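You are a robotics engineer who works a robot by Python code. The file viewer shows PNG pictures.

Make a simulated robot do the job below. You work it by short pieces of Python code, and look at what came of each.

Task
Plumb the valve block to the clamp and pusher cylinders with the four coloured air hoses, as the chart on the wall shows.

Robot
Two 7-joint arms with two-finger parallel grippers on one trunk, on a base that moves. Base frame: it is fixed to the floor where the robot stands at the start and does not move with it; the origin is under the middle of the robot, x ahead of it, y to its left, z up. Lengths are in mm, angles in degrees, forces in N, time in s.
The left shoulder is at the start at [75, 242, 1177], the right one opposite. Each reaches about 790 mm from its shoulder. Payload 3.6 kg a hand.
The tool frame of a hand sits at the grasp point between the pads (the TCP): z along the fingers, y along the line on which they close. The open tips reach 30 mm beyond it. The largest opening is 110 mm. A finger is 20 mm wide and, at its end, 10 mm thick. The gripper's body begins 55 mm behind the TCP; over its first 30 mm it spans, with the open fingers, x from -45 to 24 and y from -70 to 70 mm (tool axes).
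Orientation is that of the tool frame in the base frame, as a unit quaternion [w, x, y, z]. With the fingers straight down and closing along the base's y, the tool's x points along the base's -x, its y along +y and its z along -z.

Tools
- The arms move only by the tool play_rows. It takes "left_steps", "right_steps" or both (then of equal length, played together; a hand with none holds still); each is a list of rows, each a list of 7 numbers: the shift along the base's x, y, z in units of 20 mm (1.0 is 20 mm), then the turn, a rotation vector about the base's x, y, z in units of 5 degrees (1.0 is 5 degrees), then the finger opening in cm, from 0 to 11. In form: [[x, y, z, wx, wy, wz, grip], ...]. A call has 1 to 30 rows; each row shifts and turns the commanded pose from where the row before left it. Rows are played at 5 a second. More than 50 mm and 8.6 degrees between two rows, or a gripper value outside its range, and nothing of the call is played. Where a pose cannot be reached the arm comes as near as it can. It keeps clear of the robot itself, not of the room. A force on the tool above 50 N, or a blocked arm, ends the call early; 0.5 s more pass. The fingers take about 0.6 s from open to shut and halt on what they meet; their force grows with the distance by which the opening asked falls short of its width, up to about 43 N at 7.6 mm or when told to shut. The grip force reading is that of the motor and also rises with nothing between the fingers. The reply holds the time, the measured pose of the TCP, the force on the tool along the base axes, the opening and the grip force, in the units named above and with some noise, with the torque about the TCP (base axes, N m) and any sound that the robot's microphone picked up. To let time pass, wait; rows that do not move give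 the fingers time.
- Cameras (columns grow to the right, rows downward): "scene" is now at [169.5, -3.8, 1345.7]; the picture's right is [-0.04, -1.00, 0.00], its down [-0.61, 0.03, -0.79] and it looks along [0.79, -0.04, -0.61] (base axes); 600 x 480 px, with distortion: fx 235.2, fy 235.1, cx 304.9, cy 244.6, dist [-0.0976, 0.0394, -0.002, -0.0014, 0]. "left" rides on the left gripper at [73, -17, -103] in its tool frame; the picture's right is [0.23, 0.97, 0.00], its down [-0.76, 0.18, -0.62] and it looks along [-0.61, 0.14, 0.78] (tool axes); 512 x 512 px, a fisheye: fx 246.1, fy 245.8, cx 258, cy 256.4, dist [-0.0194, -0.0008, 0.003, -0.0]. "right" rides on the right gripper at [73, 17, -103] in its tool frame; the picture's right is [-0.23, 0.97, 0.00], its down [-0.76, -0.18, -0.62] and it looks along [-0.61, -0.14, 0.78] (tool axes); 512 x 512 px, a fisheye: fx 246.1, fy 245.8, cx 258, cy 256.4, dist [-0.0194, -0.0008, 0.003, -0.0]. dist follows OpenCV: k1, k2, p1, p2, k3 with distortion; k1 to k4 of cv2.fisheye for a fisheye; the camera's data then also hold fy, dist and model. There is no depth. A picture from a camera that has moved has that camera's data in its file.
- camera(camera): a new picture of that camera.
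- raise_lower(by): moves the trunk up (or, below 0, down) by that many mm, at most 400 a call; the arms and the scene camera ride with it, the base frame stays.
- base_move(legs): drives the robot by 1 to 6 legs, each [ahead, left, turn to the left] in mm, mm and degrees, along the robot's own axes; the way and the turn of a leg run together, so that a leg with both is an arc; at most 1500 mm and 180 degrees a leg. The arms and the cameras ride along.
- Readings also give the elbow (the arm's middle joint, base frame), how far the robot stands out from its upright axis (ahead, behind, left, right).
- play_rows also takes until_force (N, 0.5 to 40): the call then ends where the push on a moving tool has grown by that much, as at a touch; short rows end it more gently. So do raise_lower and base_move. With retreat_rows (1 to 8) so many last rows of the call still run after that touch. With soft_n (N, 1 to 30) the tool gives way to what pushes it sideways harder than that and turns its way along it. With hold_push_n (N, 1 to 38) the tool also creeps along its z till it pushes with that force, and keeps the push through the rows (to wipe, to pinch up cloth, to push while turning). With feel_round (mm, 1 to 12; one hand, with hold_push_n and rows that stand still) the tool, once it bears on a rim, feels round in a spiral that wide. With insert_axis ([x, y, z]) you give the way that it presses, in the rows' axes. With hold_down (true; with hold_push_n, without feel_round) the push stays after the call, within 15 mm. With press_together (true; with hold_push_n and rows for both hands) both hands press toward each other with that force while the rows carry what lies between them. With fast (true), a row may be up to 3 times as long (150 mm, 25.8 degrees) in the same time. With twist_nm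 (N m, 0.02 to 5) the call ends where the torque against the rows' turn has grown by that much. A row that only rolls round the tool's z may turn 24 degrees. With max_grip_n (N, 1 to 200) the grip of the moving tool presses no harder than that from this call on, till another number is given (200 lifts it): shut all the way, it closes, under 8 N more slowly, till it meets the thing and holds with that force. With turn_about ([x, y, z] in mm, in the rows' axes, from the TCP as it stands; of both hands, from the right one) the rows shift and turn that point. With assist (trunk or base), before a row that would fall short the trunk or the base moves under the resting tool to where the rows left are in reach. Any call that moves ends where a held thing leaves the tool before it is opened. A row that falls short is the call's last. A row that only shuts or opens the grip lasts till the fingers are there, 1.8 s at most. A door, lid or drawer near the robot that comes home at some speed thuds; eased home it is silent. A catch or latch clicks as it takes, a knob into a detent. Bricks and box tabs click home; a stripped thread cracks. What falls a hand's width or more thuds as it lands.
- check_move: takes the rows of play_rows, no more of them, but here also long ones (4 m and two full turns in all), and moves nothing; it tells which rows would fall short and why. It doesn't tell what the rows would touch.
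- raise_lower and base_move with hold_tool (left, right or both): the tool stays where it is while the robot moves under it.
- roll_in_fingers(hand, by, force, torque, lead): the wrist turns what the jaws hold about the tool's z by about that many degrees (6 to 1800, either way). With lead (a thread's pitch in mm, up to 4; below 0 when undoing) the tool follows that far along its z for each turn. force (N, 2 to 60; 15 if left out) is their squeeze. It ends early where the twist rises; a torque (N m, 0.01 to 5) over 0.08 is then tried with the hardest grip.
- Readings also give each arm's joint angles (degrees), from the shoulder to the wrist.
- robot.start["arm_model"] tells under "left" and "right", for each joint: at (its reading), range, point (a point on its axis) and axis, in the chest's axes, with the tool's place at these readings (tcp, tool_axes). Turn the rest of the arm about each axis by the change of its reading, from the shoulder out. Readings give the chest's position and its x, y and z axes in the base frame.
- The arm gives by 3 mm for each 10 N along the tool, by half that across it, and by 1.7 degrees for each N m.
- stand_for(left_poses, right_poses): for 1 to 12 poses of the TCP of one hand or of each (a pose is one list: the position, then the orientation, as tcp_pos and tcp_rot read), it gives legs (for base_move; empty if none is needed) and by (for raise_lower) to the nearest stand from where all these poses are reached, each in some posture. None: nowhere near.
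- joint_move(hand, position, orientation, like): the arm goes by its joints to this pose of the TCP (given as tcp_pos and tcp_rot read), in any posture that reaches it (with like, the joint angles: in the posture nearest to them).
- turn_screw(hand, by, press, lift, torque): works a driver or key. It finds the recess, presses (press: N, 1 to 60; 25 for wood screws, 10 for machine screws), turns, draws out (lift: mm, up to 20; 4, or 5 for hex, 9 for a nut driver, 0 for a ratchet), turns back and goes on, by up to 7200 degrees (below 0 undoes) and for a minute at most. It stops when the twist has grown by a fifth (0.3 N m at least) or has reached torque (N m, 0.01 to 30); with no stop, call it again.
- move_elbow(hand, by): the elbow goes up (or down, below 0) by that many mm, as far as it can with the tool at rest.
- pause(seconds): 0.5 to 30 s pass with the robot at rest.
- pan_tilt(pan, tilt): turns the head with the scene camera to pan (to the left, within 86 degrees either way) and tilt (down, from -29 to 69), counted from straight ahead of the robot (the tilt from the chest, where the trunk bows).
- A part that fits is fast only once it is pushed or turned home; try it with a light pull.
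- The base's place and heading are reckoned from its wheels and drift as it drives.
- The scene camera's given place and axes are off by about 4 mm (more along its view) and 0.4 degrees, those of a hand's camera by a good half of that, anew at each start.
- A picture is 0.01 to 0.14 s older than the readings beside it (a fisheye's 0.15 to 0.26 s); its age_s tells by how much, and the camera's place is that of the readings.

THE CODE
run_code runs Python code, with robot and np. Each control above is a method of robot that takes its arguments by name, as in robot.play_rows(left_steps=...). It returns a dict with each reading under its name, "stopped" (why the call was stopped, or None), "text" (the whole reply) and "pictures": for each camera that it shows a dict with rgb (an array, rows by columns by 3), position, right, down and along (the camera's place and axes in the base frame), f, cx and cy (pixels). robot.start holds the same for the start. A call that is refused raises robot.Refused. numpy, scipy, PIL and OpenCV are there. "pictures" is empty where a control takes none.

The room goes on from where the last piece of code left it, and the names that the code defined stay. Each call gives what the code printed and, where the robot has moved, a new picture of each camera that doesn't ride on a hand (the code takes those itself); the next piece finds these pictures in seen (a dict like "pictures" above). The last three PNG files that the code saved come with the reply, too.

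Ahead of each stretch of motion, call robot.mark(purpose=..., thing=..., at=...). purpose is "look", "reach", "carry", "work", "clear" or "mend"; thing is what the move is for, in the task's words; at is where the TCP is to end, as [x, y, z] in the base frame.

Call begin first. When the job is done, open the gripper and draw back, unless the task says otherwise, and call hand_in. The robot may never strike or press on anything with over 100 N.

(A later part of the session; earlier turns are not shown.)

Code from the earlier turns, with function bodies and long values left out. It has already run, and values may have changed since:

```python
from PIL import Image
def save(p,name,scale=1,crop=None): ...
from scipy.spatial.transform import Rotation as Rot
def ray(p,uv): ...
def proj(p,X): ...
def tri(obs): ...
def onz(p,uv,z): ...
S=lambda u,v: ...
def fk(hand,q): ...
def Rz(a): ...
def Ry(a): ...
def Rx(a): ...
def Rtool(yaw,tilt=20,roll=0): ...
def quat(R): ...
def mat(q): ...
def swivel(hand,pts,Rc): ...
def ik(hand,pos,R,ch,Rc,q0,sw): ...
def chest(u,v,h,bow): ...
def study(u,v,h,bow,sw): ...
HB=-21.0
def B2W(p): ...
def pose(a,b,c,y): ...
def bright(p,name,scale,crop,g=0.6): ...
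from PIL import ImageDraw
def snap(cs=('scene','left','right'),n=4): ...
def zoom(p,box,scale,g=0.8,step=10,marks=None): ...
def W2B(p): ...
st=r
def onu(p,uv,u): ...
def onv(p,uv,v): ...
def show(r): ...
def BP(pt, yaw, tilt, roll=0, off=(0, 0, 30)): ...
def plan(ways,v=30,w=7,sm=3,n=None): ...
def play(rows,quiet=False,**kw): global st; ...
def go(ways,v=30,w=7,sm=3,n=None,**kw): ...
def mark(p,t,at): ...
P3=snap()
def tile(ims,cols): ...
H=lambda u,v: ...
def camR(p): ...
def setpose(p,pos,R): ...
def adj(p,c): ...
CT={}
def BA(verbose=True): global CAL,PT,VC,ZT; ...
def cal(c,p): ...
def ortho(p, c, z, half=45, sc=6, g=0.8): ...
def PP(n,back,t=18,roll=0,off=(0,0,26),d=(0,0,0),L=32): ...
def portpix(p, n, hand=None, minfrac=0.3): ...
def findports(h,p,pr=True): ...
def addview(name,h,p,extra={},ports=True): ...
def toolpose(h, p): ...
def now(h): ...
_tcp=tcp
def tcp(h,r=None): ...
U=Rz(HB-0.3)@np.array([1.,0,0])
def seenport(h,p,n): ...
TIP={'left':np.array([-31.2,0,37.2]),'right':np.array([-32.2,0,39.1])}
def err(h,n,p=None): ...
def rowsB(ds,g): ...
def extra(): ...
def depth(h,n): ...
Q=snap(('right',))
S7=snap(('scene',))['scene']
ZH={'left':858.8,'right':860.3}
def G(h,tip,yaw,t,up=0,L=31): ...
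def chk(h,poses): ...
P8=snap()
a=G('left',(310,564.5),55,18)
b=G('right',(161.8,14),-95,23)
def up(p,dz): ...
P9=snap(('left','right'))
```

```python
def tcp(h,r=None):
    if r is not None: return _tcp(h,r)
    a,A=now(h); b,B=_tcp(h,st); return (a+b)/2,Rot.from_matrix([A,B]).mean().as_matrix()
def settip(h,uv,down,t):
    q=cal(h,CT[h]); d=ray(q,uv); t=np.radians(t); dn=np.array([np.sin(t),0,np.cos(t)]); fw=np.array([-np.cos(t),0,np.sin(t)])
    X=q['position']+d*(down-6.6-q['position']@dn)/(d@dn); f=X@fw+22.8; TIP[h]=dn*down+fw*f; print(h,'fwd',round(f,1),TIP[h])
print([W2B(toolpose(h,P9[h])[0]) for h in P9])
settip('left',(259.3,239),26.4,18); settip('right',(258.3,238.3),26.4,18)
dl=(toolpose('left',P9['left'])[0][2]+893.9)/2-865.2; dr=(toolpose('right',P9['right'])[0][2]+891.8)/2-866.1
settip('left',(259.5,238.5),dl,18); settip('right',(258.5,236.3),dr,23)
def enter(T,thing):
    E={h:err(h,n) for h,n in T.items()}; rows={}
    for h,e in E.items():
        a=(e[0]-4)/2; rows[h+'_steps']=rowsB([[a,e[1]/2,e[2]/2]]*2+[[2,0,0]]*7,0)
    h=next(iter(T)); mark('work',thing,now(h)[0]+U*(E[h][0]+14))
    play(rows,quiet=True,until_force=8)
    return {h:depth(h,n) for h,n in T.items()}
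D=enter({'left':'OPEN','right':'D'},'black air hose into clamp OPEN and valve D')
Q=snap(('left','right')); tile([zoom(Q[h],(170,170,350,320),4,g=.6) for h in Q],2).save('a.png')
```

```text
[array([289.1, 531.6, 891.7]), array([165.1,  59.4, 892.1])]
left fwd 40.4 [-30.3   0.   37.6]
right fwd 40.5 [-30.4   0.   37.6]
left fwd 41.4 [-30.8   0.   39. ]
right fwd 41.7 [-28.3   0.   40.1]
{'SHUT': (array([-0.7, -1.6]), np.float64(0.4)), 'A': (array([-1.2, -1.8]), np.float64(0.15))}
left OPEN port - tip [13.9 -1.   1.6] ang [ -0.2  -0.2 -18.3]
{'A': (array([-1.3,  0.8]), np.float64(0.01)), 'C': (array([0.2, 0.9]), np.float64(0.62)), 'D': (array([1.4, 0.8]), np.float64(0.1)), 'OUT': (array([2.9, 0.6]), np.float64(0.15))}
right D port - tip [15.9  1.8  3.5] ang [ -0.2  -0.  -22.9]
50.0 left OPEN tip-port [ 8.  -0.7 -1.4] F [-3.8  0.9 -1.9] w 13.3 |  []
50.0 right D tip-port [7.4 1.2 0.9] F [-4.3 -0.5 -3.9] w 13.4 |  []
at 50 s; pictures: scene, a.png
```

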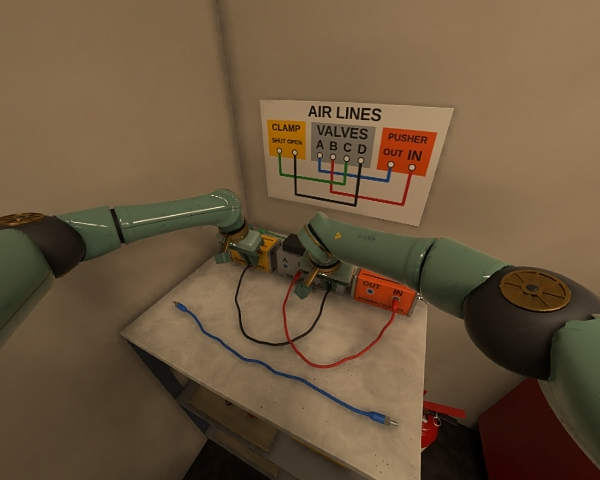

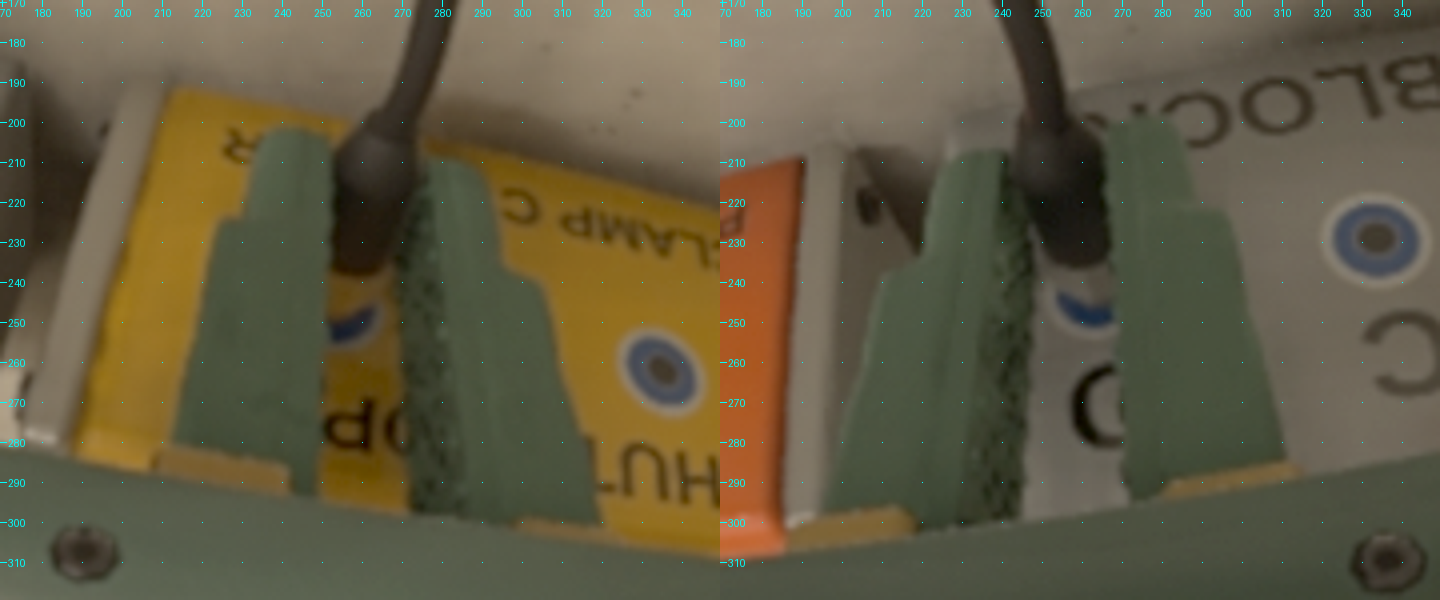

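```python
def home(T,thing):
    ok={}; Fs={}
    for h,n in T.items():
        F=np.array(st[h+'_force'])@Rz(HB); mark('work',thing,now(h)[0]+U*6)
        play({h+'_steps':rowsB([[1.5,F[1]/40,F[2]/40]]*9,0)},quiet=True,until_force=26); depth(h,n); ok[h]=any('snap' in l for l in extra())
    if all(ok.values()):
        rows={}
        for h in T:
            b=-(np.array(st[h+'_force'])@U)/2.4+3.3; rows[h+'_steps']=rowsB([[-b*.4,0,0]]*2+[[-b*.2,0,0]]+[[0,0,0]]*2,0)
        play(rows,quiet=True)
        for h,n in T.items(): depth(h,n)
    return ok
home({'left':'OPEN','right':'D'},'black air hose into clamp OPEN and valve D')
Q=snap(); tile([zoom(Q[h],(170,170,350,320),4,g=.6) for h in ('left','right')],2).save('a.png')
ortho(cal('scene',Q['scene']),(300,330),ZT+7,350,1.7).save('b.png')
print(st['chest position'],st['robot x, y, heading'])
```

```text
52.1 left OPEN tip-port [14.6 -2.  -1.7] F [-25.7  -2.7   0. ] w 13.3 |  ['heard: snap']
54.1 right D tip-port [13.8  0.6  1.8] F [-20.3  -5.8  -4. ] w 13.4 |  ['heard: snap']
55.1 left OPEN tip-port [14.5 -0.9 -1.7] F [ 1.  -2.2 -1.8] w 13.3 |  []
55.1 right D tip-port [13.8  0.3  0.5] F [-0.2 -1.6  1.2] w 13.4 |  []
[278.0, -3.0, 1177.7] [221.4, 14.4, -17.6]
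at 55 s; pictures: scene, a.png, b.png
```

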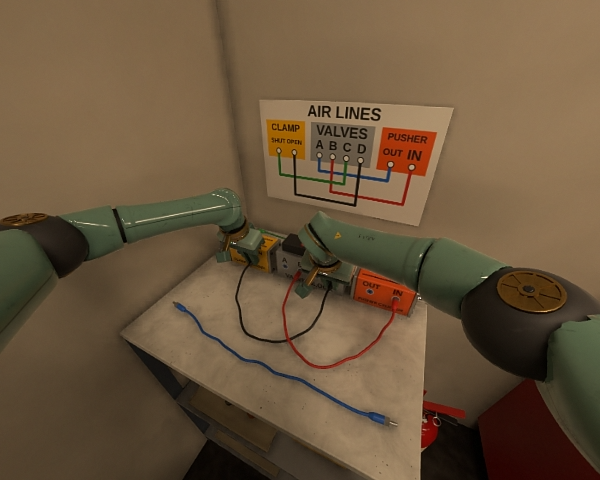

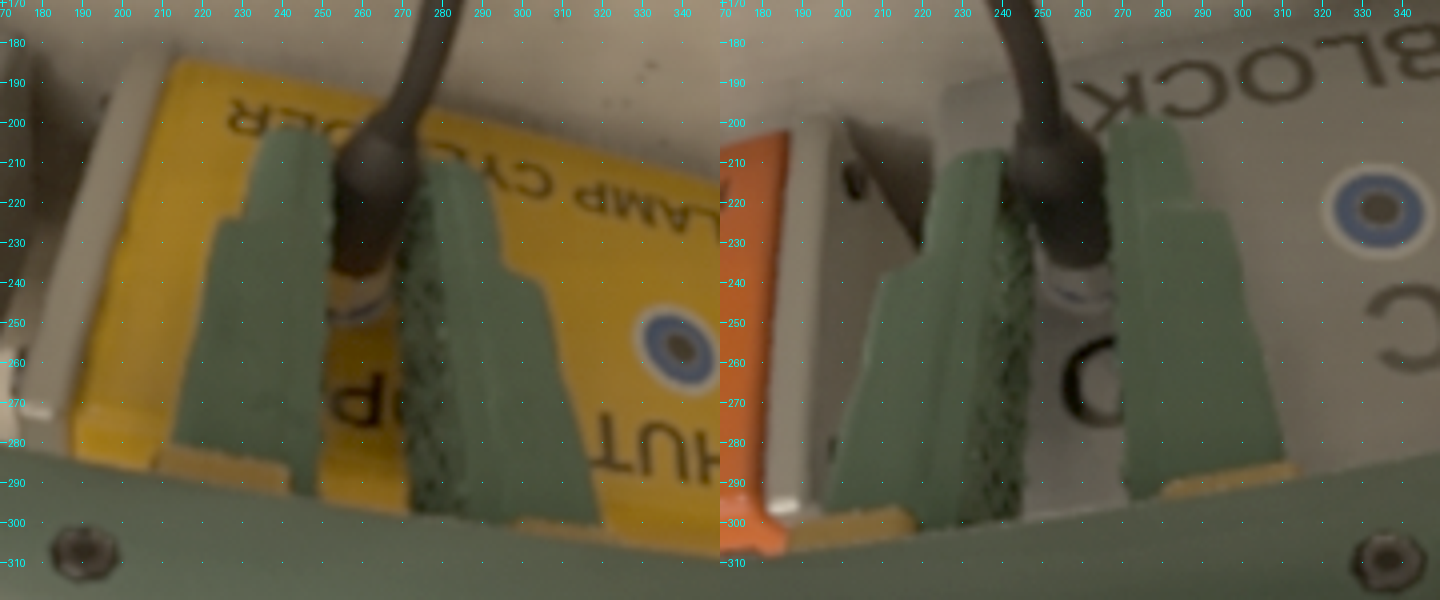

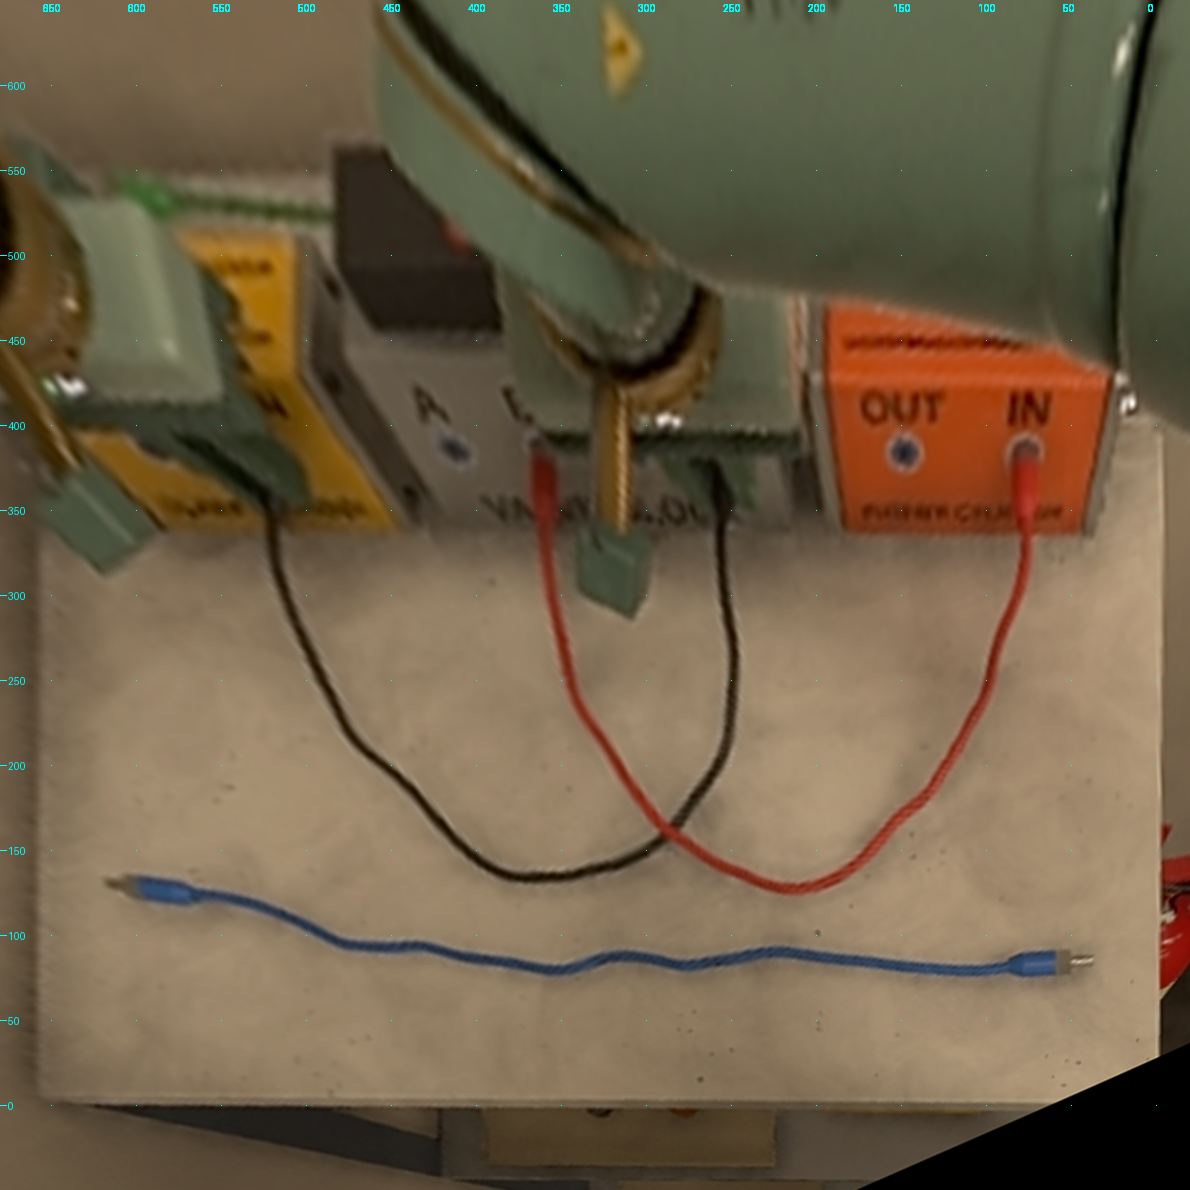

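```python
play({h+'_steps':rowsB([[-2,0,0]]*2+[[0,0,0]]*2,0) for h in ('left','right')},quiet=True)
depth('left','OPEN');depth('right','D')
def chB(): return W2B(st['chest position']),Rz(-HB)@Rot.from_matrix(np.array(st['chest axes']).T).as_matrix()
def pred(h,pose,sws,ch=None):
    c,Rc=ch or chB(); q0=np.array(st[h+'_joint angles'])
    for sw in sws:
        q,e,pts=ik(h,W2B(pose[0]),Rz(-HB)@pose[1],c,Rc,q0,sw); print(h,'sw',sw,q.round(),'err',round(e),'elbow',pts[3].round(),'wrist',pts[5].round(),'d',round(np.linalg.norm(pts[5]-pts[1])))
def swnow(h): return swivel(h,fk(h,st[h+'_joint angles'])[2],chB()[1])
print(swnow('left'),swnow('right'),chB()[0])
pred('left',G('left',(127,614.6),86,20),[-45,-30,0,15,40,50,60])
pred('left',PP('OPEN',0),[-45,-30,0,15,40,50,60])
pred('right',G('right',(82.6,38.6),-90,18),[20])
```

```text
56.0 left OPEN tip-port [15.5 -0.  -2.3] F [ 9.8 -1.3 -1.2] w 13.3 |  []
56.0 right D tip-port [15.2  1.7  1.9] F [7.8 1.3 1.5] w 13.4 |  []
4.300613021992545 25.129603723479846 [-220.5   93.  1177.3]
left sw -45 [  24.   44.   -4.  110.  100. -162.  163.] err 0 elbow [-145.  554.  962.] wrist [ 120.  509. 1070.] d 393
left sw -30 [  27.   55.  -16.  110.   96. -144.  159.] err 0 elbow [-150.  592. 1007.] wrist [ 120.  509. 1070.] d 393
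left sw 0 [  64.   74.  -68.  110.   95. -111.  155.] err 0 elbow [-137.  633. 1117.] wrist [ 120.  509. 1070.] d 393
left sw 15 [ 106.   73. -118.  110.   96.  -96.  153.] err 0 elbow [-120.  633. 1174.] wrist [ 120.  509. 1070.] d 393
left sw 40 [ 136.   58. -161.  110.   97.  -70.  151.] err 0 elbow [ -78.  603. 1259.] wrist [ 120.  509. 1070.] d 393
left sw 50 [ 140.   50. -170.  110.   98.  -60.  149.] err 0 elbow [ -59.  582. 1286.] wrist [ 120.  509. 1070.] d 393
left sw 60 [ 141.   42. -177.  110.  100.  -50.  147.] err 0 elbow [ -38.  556. 1308.] wrist [ 120.  509. 1070.] d 393
left sw -45 [  56.   38.  -27.   83.   85. -118.   52.] err 0 elbow [ -26.  529. 1018.] wrist [ 243.  484. 1114.] d 487
left sw -30 [  63.   46.  -43.   83.   90. -106.   53.] err 0 elbow [ -31.  557. 1054.] wrist [ 243.  484. 1114.] d 487
left sw 0 [ 90.  54. -87.  83. 100. -81.  51.] err 0 elbow [ -28.  583. 1142.] wrist [ 243.  484. 1114.] d 487
left sw 15 [ 106.   52. -111.   83.  106.  -69.   48.] err 0 elbow [ -20.  579. 1188.] wrist [ 243.  484. 1114.] d 487
left sw 40 [ 124.   42. -144.   83.  120.  -48.   39.] err 0 elbow [  -1.  548. 1255.] wrist [ 243.  484. 1114.] d 487
left sw 50 [ 128.   37. -155.   83.  128.  -41.   33.] err 0 elbow [   8.  528. 1277.] wrist [ 243.  484. 1114.] d 487
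left sw 60 [ 131.   31. -164.   83.  140.  -34.   24.] err 0 elbow [  18.  504. 1294.] wrist [ 243.  484. 1114.] d 487
right sw 20 [ 105.    4. -114.  107. -117.  100.  -16.] err 0 elbow [ 126. -122. 1193.] wrist [  83.  138. 1073.] d 404
at 56 s; pictures: scene
```

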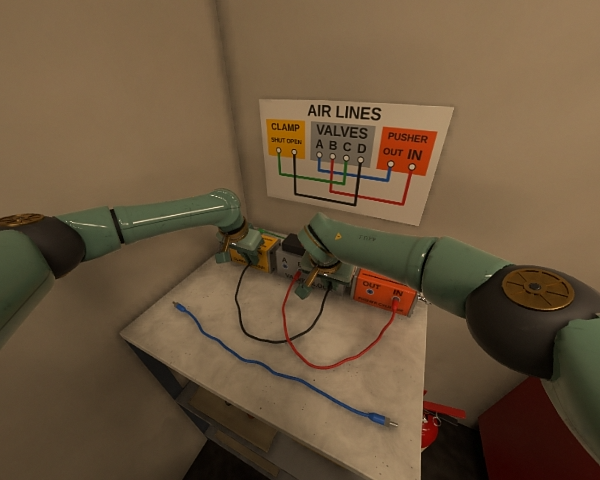

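```python
def release(hs,thing,at):
    mark('clear',thing,at)
    play({h+'_steps':rowsB([[2.5,0,0]],2.8)+rowsB([[0,0,0]],2.8) for h in hs},quiet=True)
def baseplan(u,v,hd):
    x,y,h=st['robot x, y, heading']; t=B2W([u,v,0]); th=HB+hd-h; b=np.array([x,y,0.])
    d=Rz(-h-th/2)@(t-b)
    return [[float(d[0]),float(d[1]),float(th)]],(lambda P:(b+Rz(-th)@(P[0]-t),Rz(-th)@P[1]))
legs,inv=baseplan(-270,32,10); print(legs)
a=G('left',(127,614.6),86,20,35); b=G('right',(82.6,38.6),-90,18,35)
release(('left','right'),'black air hose',PP('OPEN',0,d=(0,0,32))[0])
mark('reach','blue air hose',a[0])
bb=inv(up(b,25)); print(W2B(bb[0]))
go({'left':[PP('OPEN',-4,d=(0,0,34)),(*BP([268,560,935],75,20),3.2)],'right':[PP('D',0,23,d=(0,0,36)),(*bb,3.2)]})
if not st['stopped']:
    st=robot.base_move(legs=legs); show(st); print(st['robot x, y, heading'],chB()[0])
    pred('left',a,[-10,0,10,20]); pred('left',up(a,-35),[-10,0,10,20])
```

```text
[[4.475721242656909, -57.43148087295335, 6.5]]
[ 74.4  95.2 952.7]
t 60.9 stopped None
left tcpB [266.1 548.6 962.7] tipB [268.7 558.6 934.5] yaw,roll,tilt [75.1  0.1 20.1] F [ 0.6 -0.7  0. ] w 31.1 0.0 elb [ -23.  577. 1193.] q [ 106.   52. -107.   82.  107. -100.  133.]
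right tcpB [ 74.4  94.8 952.5] tipB [ 73.3  85.4 924. ] yaw,roll,tilt [-96.5  -0.   18.3] F [ 0.2  0.7 -0.3] w 30.2 0.1 elb [ 120. -125. 1205.] q [ 106.    4. -104.  106. -117.  112.  -16.]
>> left joints allow a turn about the tool's z of: [310.0, -40.0]
>> right joints allow a turn about the tool's z of: [210.0, -160.0]
t 62.1 stopped None
left tcpB [218.8 552.7 962.1] tipB [220.2 562.9 933.9] yaw,roll,tilt [81.6  0.  20. ] F [ 0.3 -0.7  0.1] w 31.1 0.1 elb [ -71.  548. 1191.] q [ 106.   52. -107.   82.  107. -100.  133.]
right tcpB [ 81.3  80.5 953.2] tipB [ 81.2  71.1 924.7] yaw,roll,tilt [-89.9  -0.1  18.2] F [ 0.4  0.1 -0.7] w 30.2 0.0 elb [ 155. -129. 1205.] q [ 106.    4. -104.  107. -117.  113.  -16.]
[213.1, -40.4, -10.7] [-213.6   42.8 1178.8]
left sw -10 [  63.   66.  -57.  101.   98. -120.  145.] err 0 elbow [-161.  578. 1101.] wrist [ 120.  509. 1105.] d 429
left sw 0 [  81.   69.  -80.  101.   99. -110.  143.] err 0 elbow [-158.  584. 1138.] wrist [ 120.  509. 1105.] d 429
left sw 10 [ 101.   69. -106.  101.  100. -100.  142.] err 0 elbow [-151.  585. 1174.] wrist [ 120.  509. 1105.] d 429
left sw 20 [ 118.   65. -128.  101.  101.  -90.  140.] err 0 elbow [-141.  580. 1209.] wrist [ 120.  509. 1105.] d 429
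left sw -10 [  57.   64.  -55.   99.   92. -115.  142.] err 0 elbow [-162.  573. 1084.] wrist [ 120.  509. 1070.] d 436
left sw 0 [  73.   67.  -76.   99.   93. -106.  142.] err 0 elbow [-156.  581. 1119.] wrist [ 120.  509. 1070.] d 436
left sw 10 [  92.   68. -101.   99.   95.  -96.  141.] err 0 elbow [-147.  583. 1154.] wrist [ 120.  509. 1070.] d 436
left sw 20 [ 109.   65. -123.   99.   96.  -87.  140.] err 0 elbow [-135.  579. 1188.] wrist [ 120.  509. 1070.] d 436
at 62 s; pictures: scene
```

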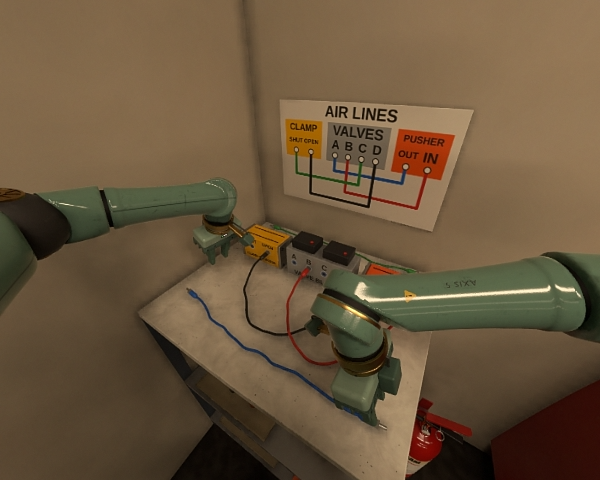

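```python
go({'left':[a],'right':[b]})
P11=snap()
tile([ortho(cal('left',P11['left']),(125,590),ZT+7.5),ortho(cal('right',P11['right']),(83,65),ZT+7.5)],2).save('a.png')
q=cal('scene',P11['scene']); ns=['SHUT','A','C','led1','led2','chartBL','chartG','chartK','tFL','cTFR','pBlueL','pBlueR']
zoom(q,(130,160,370,320),6,marks=proj(q,[B2W(PT[n]) for n in ns])).save('b.png'); print(dict(zip(ns,proj(q,[B2W(PT[n]) for n in ns]))))
tile([zoom(P11[h],(0,0,512,330),2,step=50,marks=proj(cal(h,P11[h]),[B2W(PT[n]) for n in ('tFL','tFR','SHUT')])) for h in ('left','right')],1).save('c.png')
```

```text
t 64.0 stopped None
left tcpB [125.7 574.1 927. ] tipB [126.5 584.4 898.8] yaw,roll,tilt [85.9 -0.  20.2] F [ 0.4 -0.9 -1.1] w 31.1 0.0 elb [-148.  584. 1179.] q [ 104.   68. -109.  101.  100.  -99.  142.]
right tcpB [ 83.2  79.2 926.9] tipB [ 83.2  69.7 898.4] yaw,roll,tilt [-89.9  -0.   18.3] F [ 0.1  0.4 -0.7] w 30.2 0.1 elb [ 158. -130. 1189.] q [ 103.    4. -106.  106. -119.  110.  -15.]
>> left joints allow a turn about the tool's z of: [310.0, -30.0]
>> right joints allow a turn about the tool's z of: [210.0, -160.0]
{'SHUT': array([252.1, 245.5]), 'A': array([294.5, 262.1]), 'C': array([324.3, 273.6]), 'led1': array([312.4, 241.7]), 'led2': array([345.5, 253. ]), 'chartBL': array([284.4, 192.9]), 'chartG': array([296.7, 172. ]), 'chartK': array([310.8, 192.2]), 'tFL': array([137.3, 311.6]), 'cTFR': array([277.7, 245.8]), 'pBlueL': array([186.3, 288.7]), 'pBlueR': array([386.4, 429.7])}
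at 64 s; pictures: scene, a.png, b.png, c.png
```

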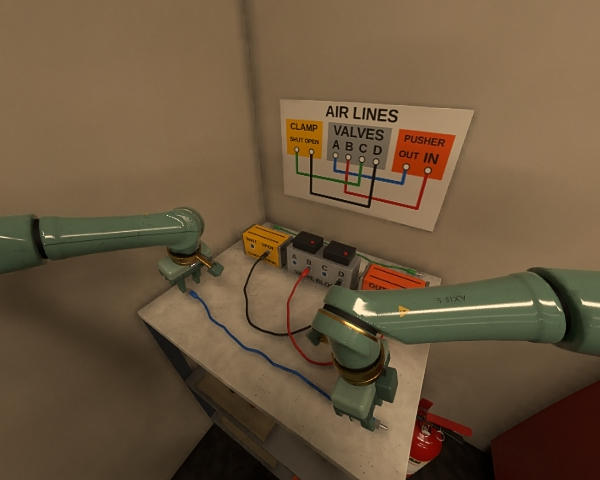

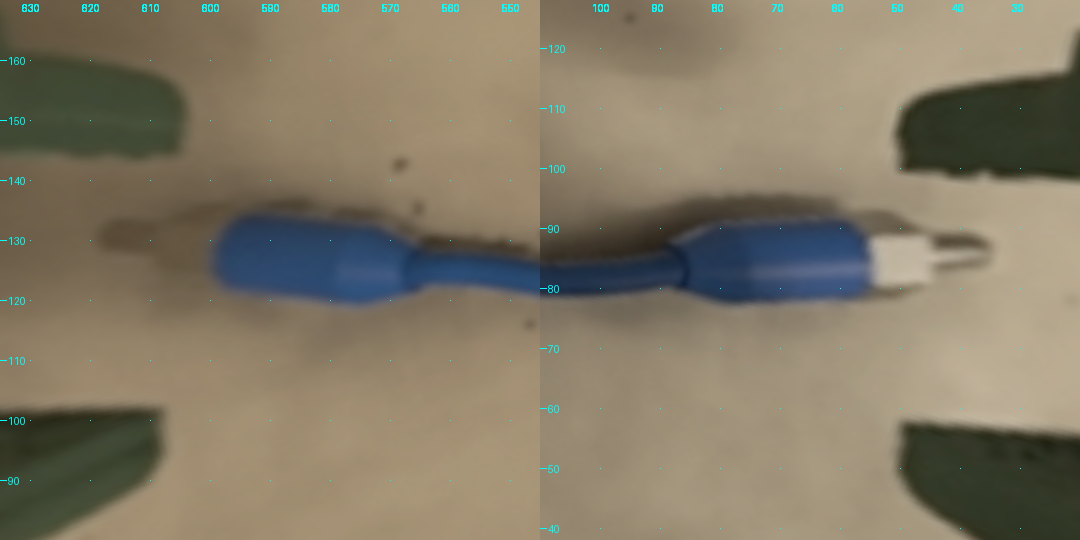

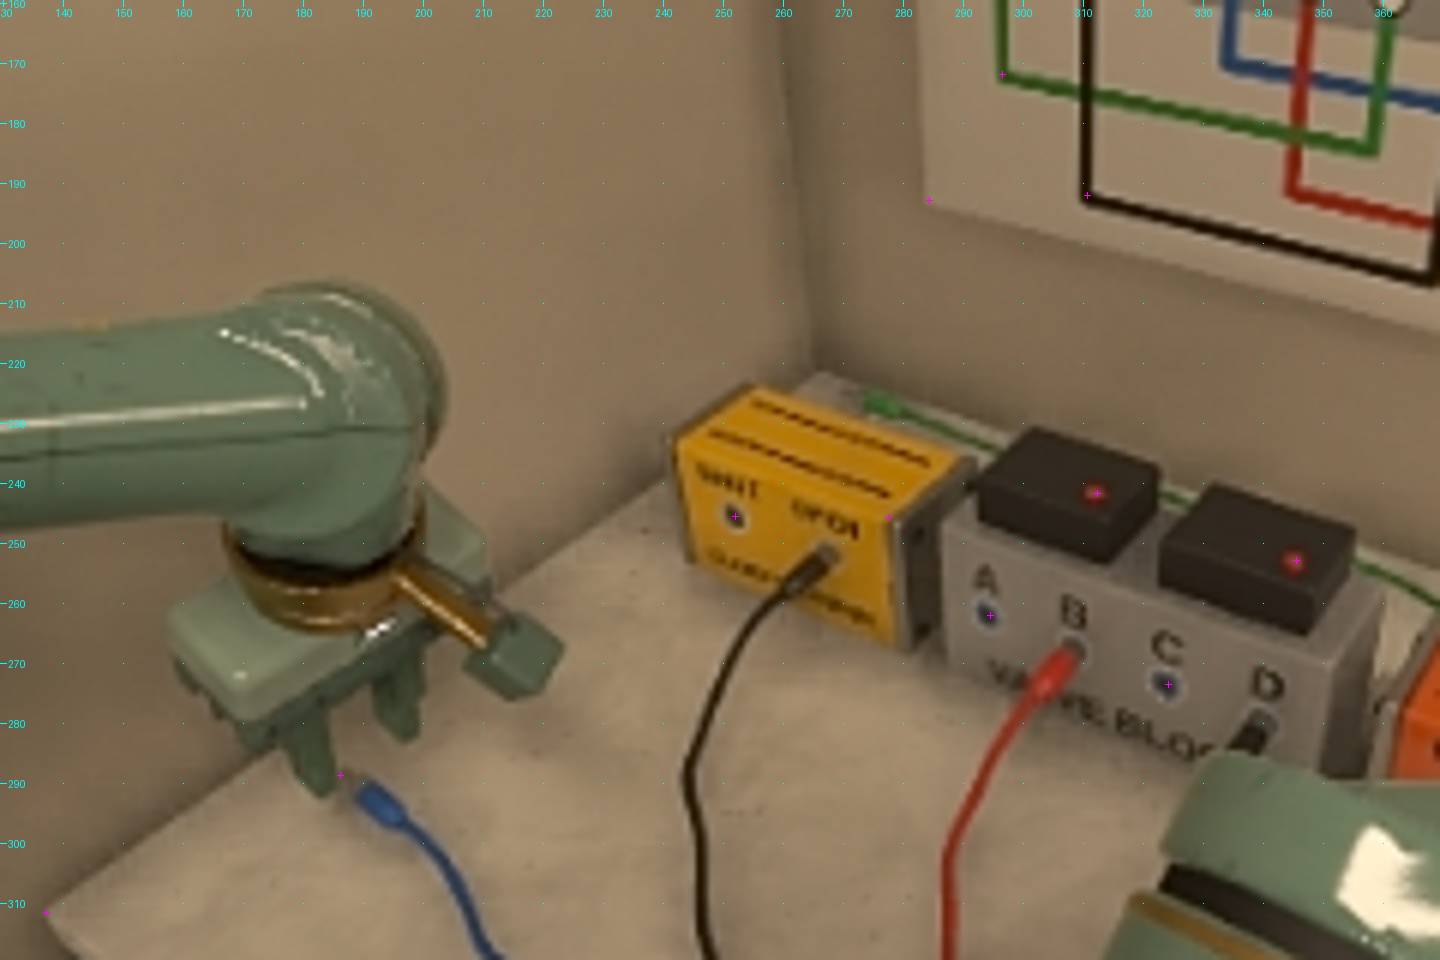

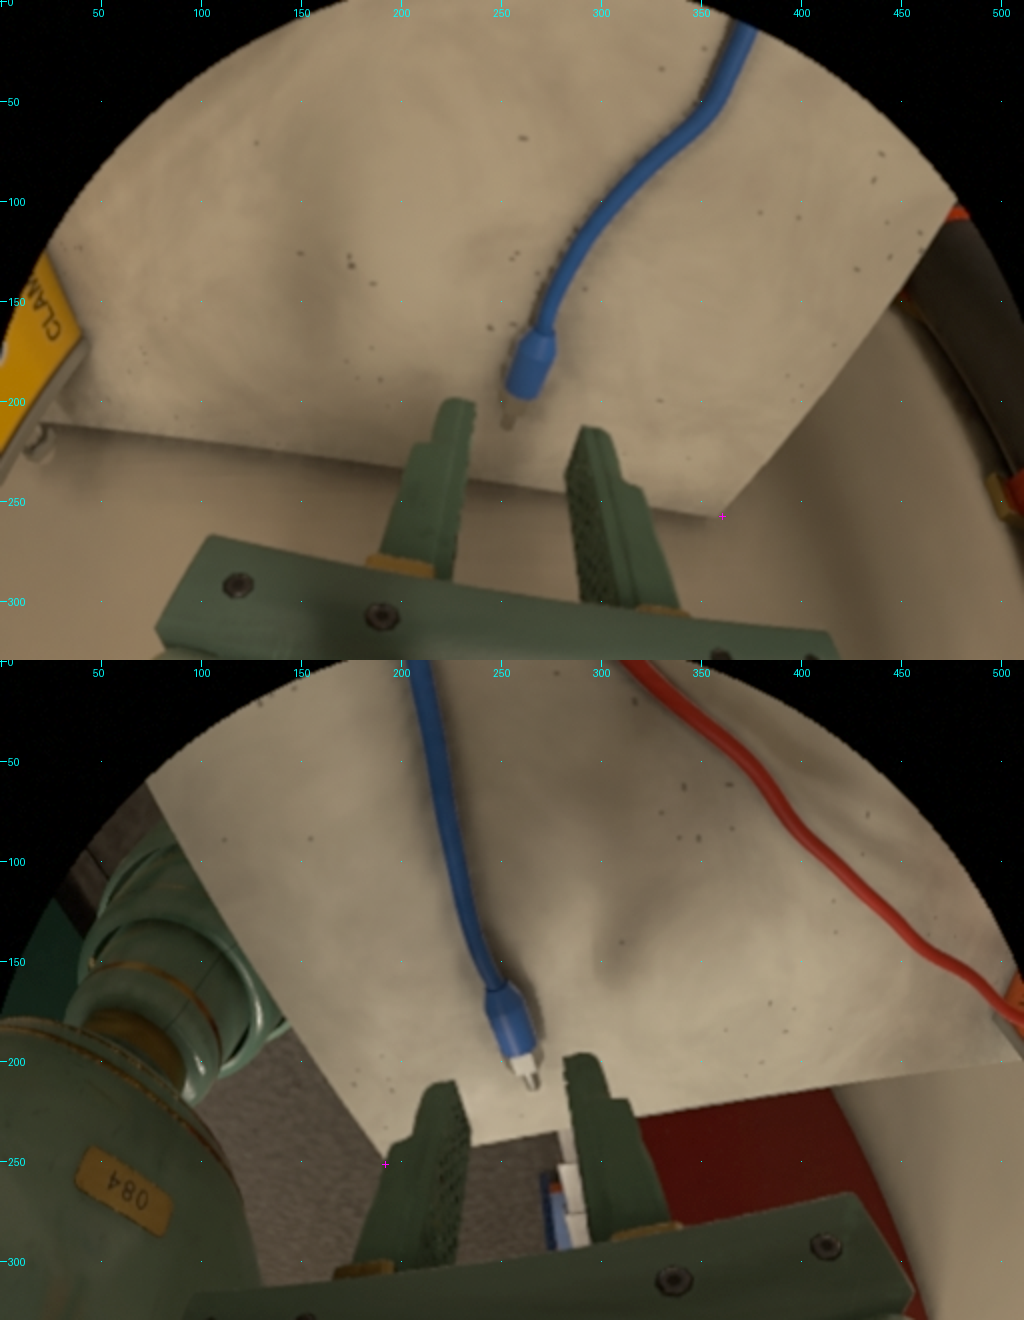

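```python
ZH['left']=858.3; ZH['right']=860.0
a=G('left',(130.3,615.5),83.5,20); b=G('right',(86.3,38),-87.5,18)
mark('reach','blue air hose',a[0])
go({'left':[(*up(a,6),2.8)],'right':[(*up(b,6),2.8)]},v=15,sm=1,quiet=True)
go({'left':[a],'right':[b]},v=3,sm=1,until_force=4,quiet=True); print(st['stopped'])
play({h+'_steps':[[0,0,0,0,0,0,0.0]] for h in ('left','right')})
DN={'left':tcp('left')[0][2]-865.2,'right':tcp('right')[0][2]-866.6}; print(DN)
ways={'left':[BP([140,575,915],78,20),BP([235,540,953],58,20),BP([285,430,943],15,20),PP('A',14,20)],'right':[BP([98,80,915],-82,18),BP([235,92,953],-58,18),BP([280,132,943],-15,18),PP('OUT',14,18,d=(0,0,2))]}
rows=plan(ways,v=25)
tr={h:tcp(h)[0]+20*np.cumsum(np.array(rows[h+'_steps'])[:,:3],0) for h in ways}; dd=np.linalg.norm(tr['left']-tr['right'],axis=1); print(dd)
if all(11<st[h+'_grip_width']<16 for h in ('left','right')) and dd.max()<dd[0]+2:
    mark('carry','blue air hose to valve A and pusher OUT',PP('A',14)[0])
    go(ways,v=25)
    P12=snap()
    tile([zoom(P12[h],(130,100,390,330),3,g=.6) for h in ('left','right')],2).save('b.png')
    tile([zoom(P12[h],(210,190,310,300),7,g=.6,marks=proj(cal(h,P12[h]),B2W(PT[n]))) for h,n in (('left','A'),('right','OUT'))],2).save('c.png')
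```

```text
stopped in row 4 (left hand): the force on the tool changed by as much as was asked; the commanded pose now lies on the row's line, as far along as the tool got
t 67.4 stopped None
left tcpB [127.  573.6 891.3] tipB [128.2 583.7 863.1] yaw,roll,tilt [83.2 -0.1 19.7] F [ 0.7 -0.7  1.9] w 13.0 42.9 elb [-147.  584. 1166.] q [  99.   68. -109.   99.   95.  -92.  138.]
right tcpB [ 84.3  79.4 892. ] tipB [ 84.6  70.2 863.4] yaw,roll,tilt [-87.7  -0.   17.8] F [-0.3  1.3  0.6] w 13.4 43.0 elb [ 157. -127. 1170.] q [ 100.    4. -110.  105. -122.  106.  -15.]
>> left joints allow a turn about the tool's z of: [310.0, -30.0]
>> right joints allow a turn about the tool's z of: [210.0, -160.0]
{'left': np.float64(26.125906871759526), 'right': np.float64(25.536427789405593)}
[495.1 490.9 483.8 474.9 465.7 456.2 446.6 435.1 420.2 401.6 380.7 359.5 338.3 317.  295.6 273.8 255.9 244.9 240.9]
t 71.9 stopped None
left tcpB [284.8 386.1 931.8] tipB [295.  386.1 903.6] yaw,roll,tilt [-0.2 -0.  20. ] F [-0.6 -0.9 -0.3] w 13.0 43.0 elb [ -33.  524. 1148.] q [ 93.  44. -94.  88.  96. -78.  59.]
right tcpB [285.1 144.9 933.9] tipB [294.6 144.8 905.4] yaw,roll,tilt [-0.1 -0.1 18.4] F [-0.4  0.2 -0.5] w 13.4 43.1 elb [ 153. -120. 1213.] q [ 108.    2. -114.   77. -118.   80. -114.]
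>> left joints allow a turn about the tool's z of: [230.0, -110.0]
>> right joints allow a turn about the tool's z of: [310.0, -60.0]
at 72 s; pictures: scene, b.png, c.png
```

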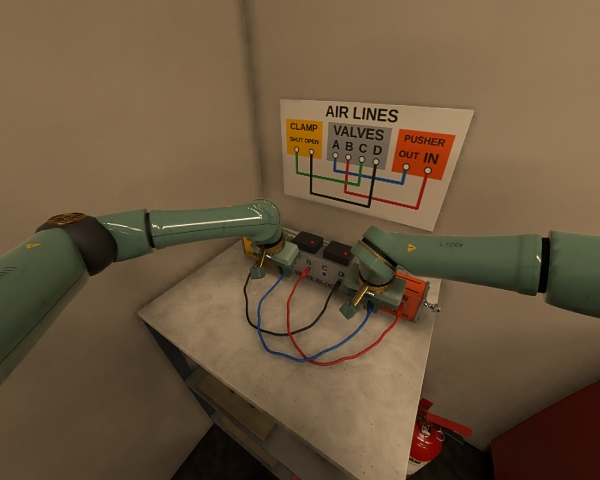

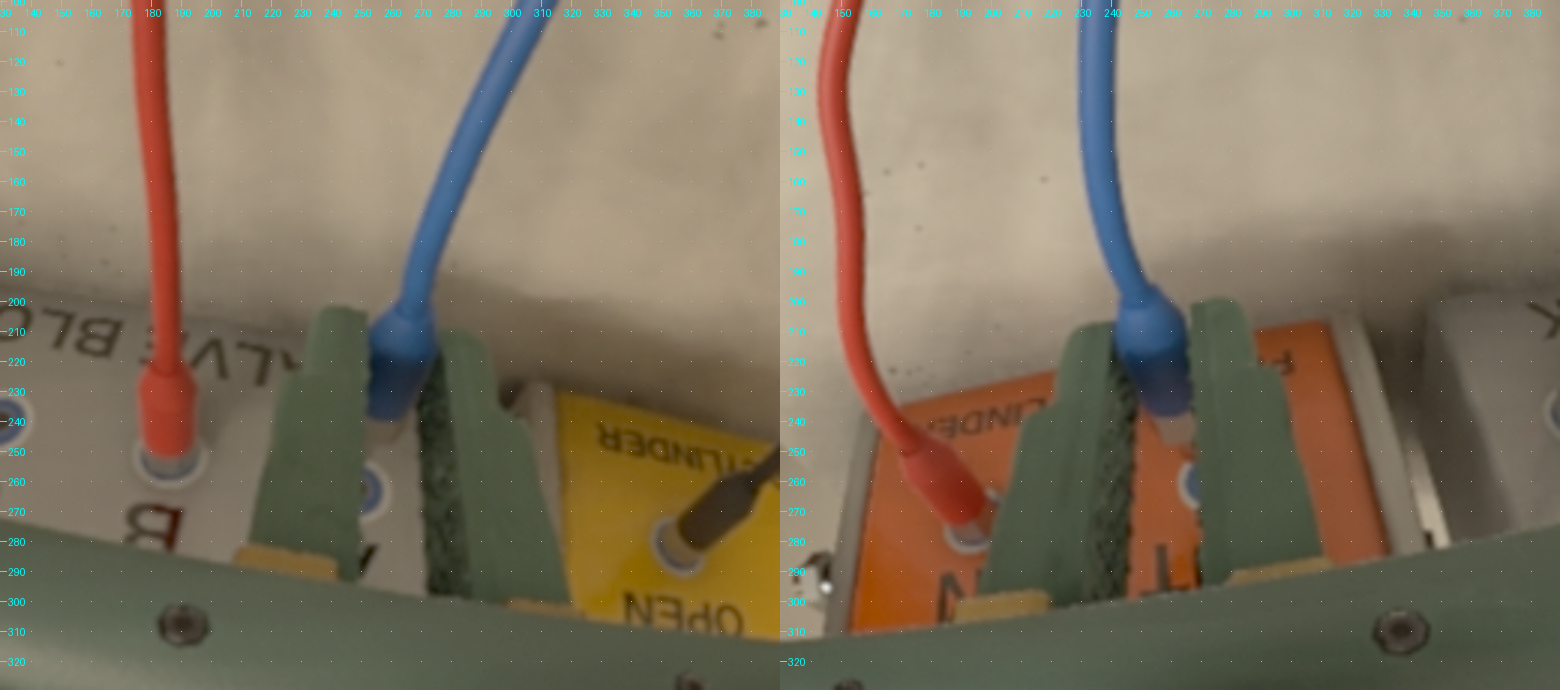

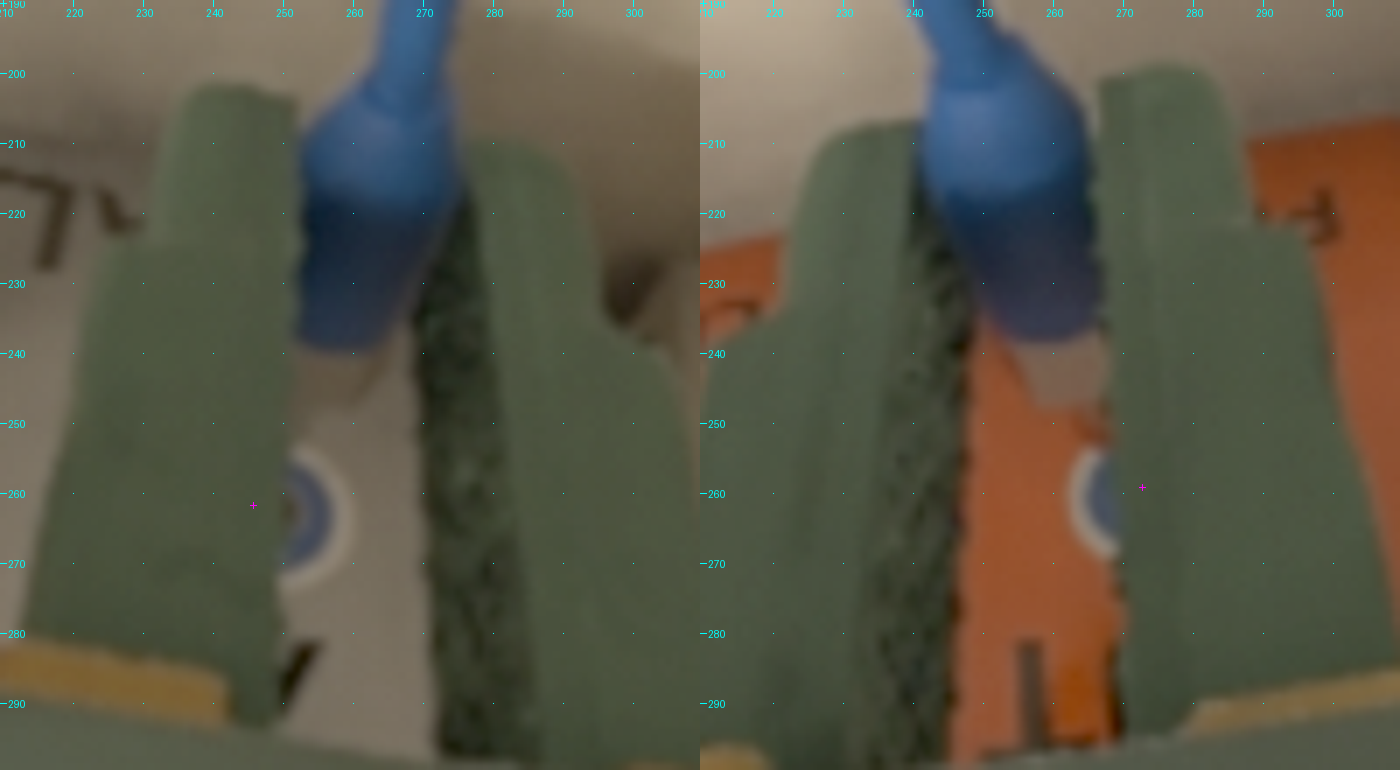

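```python
settip('left',(258.5,239.7),25.7,20); settip('right',(258.3,238.5),25.9,18)
for h,n,uv in (('left','A',(247.3,262.5)),('right','OUT',(274.6,259.7))):
    err(h,n,P12[h]); t,R=toolpose(h,P12[h]); print('manual',onu(cal(h,P12[h]),uv,PT[n][0])-W2B(t+R@TIP[h]))
for h,n,uv in (('left','B',(186,250.3)),('left','OPEN',(356.3,280.8)),('right','IN',(194.2,274))):
    print(n,onu(cal(h,P12[h]),uv,PT[n][0])-PT[n])
```

```text
left fwd 41.9 [-30.6   0.   38.5]
right fwd 40.1 [-30.1   0.   37. ]
{'SHUT': (array([1.5, 0.4]), np.float64(0.0)), 'A': (array([1.7, 0.5]), np.float64(0.1)), 'C': (array([1.6, 0.6]), np.float64(0.15))}
left A port - tip [15.4  0.9  2.3] ang [ -0.1   0.  -20. ]
manual [15.4  0.6  2.2]
{'C': (array([-0.3,  0.5]), np.float64(0.01))}
right OUT port - tip [13.5  1.6 -0.3] ang [ -0.1  -0.1 -18.3]
manual [13.5  3.2  0. ]
B [ 0.   1.5 -0.1]
OPEN [ 0.   2.2 -0.5]
IN [0.  1.6 1.5]
at 72 s; pictures: none, as the robot has not moved
```

```python
def enter(T,thing,E):
    rows={}
    for h,e in E.items():
        a=(e[0]-4)/2; rows[h+'_steps']=rowsB([[a,e[1]/2,e[2]/2]]*2+[[2,0,0]]*7,0)
    h=next(iter(T)); mark('work',thing,now(h)[0]+U*(E[h][0]+14))
    play(rows,quiet=True,until_force=8)
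    return {h:depth(h,n) for h,n in T.items()}
def home(T,thing):
    ok={}
    for h,n in T.items():
        F=np.array(st[h+'_force'])@Rz(HB); mark('work',thing,now(h)[0]+U*6)
        play({h+'_steps':rowsB([[1.5,F[1]/40,F[2]/40]]*9,0)},quiet=True,until_force=26); depth(h,n); ok[h]=any('snap' in l for l in extra())
    if all(ok.values()):
        rows={}
        for h in T:
            b=-(np.array(st[h+'_force'])@U)/2.4+5.8; rows[h+'_steps']=rowsB([[-b*.3,0,0]]*3+[[-b*.1,0,0]]+[[0,0,0]]*2,0)
        play(rows,quiet=True)
        for h,n in T.items(): depth(h,n)
    return ok
T={'left':'A','right':'OUT'}; th='blue air hose into valve A and pusher OUT'
D=enter(T,th,{'left':[15.4,.8,2.0],'right':[13.5,3.0,0]})
if all(d[0]>4 for d in D.values()): home(T,th)
Q=snap(); tile([zoom(Q[h],(170,170,350,320),4,g=.6) for h in ('left','right')],2).save('a.png')
def strip(p,z,u0=470,u1=580,sc=2.4):
    im=ortho(p,((u0+u1)/2,330),z,340,sc); n=im.height; hh=int((u1-u0)/2*sc); im=im.crop((0,n//2-hh,n,n//2+hh)); d=ImageDraw.Draw(im)
    for v in range(0,660,50): d.text(((670-v)*sc-8,2),str(v),fill='cyan')
    return im
S13=snap(('scene',),12)['scene']
tile([strip(cal('scene',p),ZT+4) for p in (P3['scene'],P11['scene'],S13)],1).save('b.png')
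# trunk front from the right hand's picture
q=cal('right',P11['right']); x,y,hd=st['robot x, y, heading']
for uv in [(130,300),(120,255),(100,215),(60,188),(108,200),(85,165),(130,185)]:
    d=ray(q,uv)@Rz(hd); o=(q['position']-[x,y,0])@Rz(hd); k=-(o[:2]@d[:2])/(d[:2]@d[:2]); print(uv,'closest to axis',o+k*d,'at y=0',o-d*o[1]/d[1])
```

```text
74.0 left A tip-port [ 1.6  1.4 -0.9] F [-1.4 -0.3 -1. ] w 13.0 | stopped in row 7 (left hand): the force on the tool changed by as much []
74.0 right OUT tip-port [2.1 2.1 0.7] F [-3.6 -0.  -0.5] w 13.4 | stopped in row 7 (left hand): the force on the tool changed by as much []
(130, 300) closest to axis [ 105.4 -139.9  859.7] at y=0 [291.1   0.  950.5]
(120, 255) closest to axis [  75.7 -121.5  780.5] at y=0 [270.7   0.  916.2]
(100, 215) closest to axis [ 31.9 -76.1 703.9] at y=0 [213.5   0.  853.7]
(60, 188) closest to axis [ -2.4  16.9 690.3] at y=0 [-119.8    0.   597.9]
(108, 200) closest to axis [ 33.4 -78.3 662.7] at y=0 [216.8   0.  835.9]
(85, 165) closest to axis [  0.3  -1.4 603.1] at y=0 [  7.5   0.  610.5]
(130, 185) closest to axis [  53.8 -102.4  606.9] at y=0 [248.8   0.  834.9]
at 74 s; pictures: scene, a.png, b.png
```

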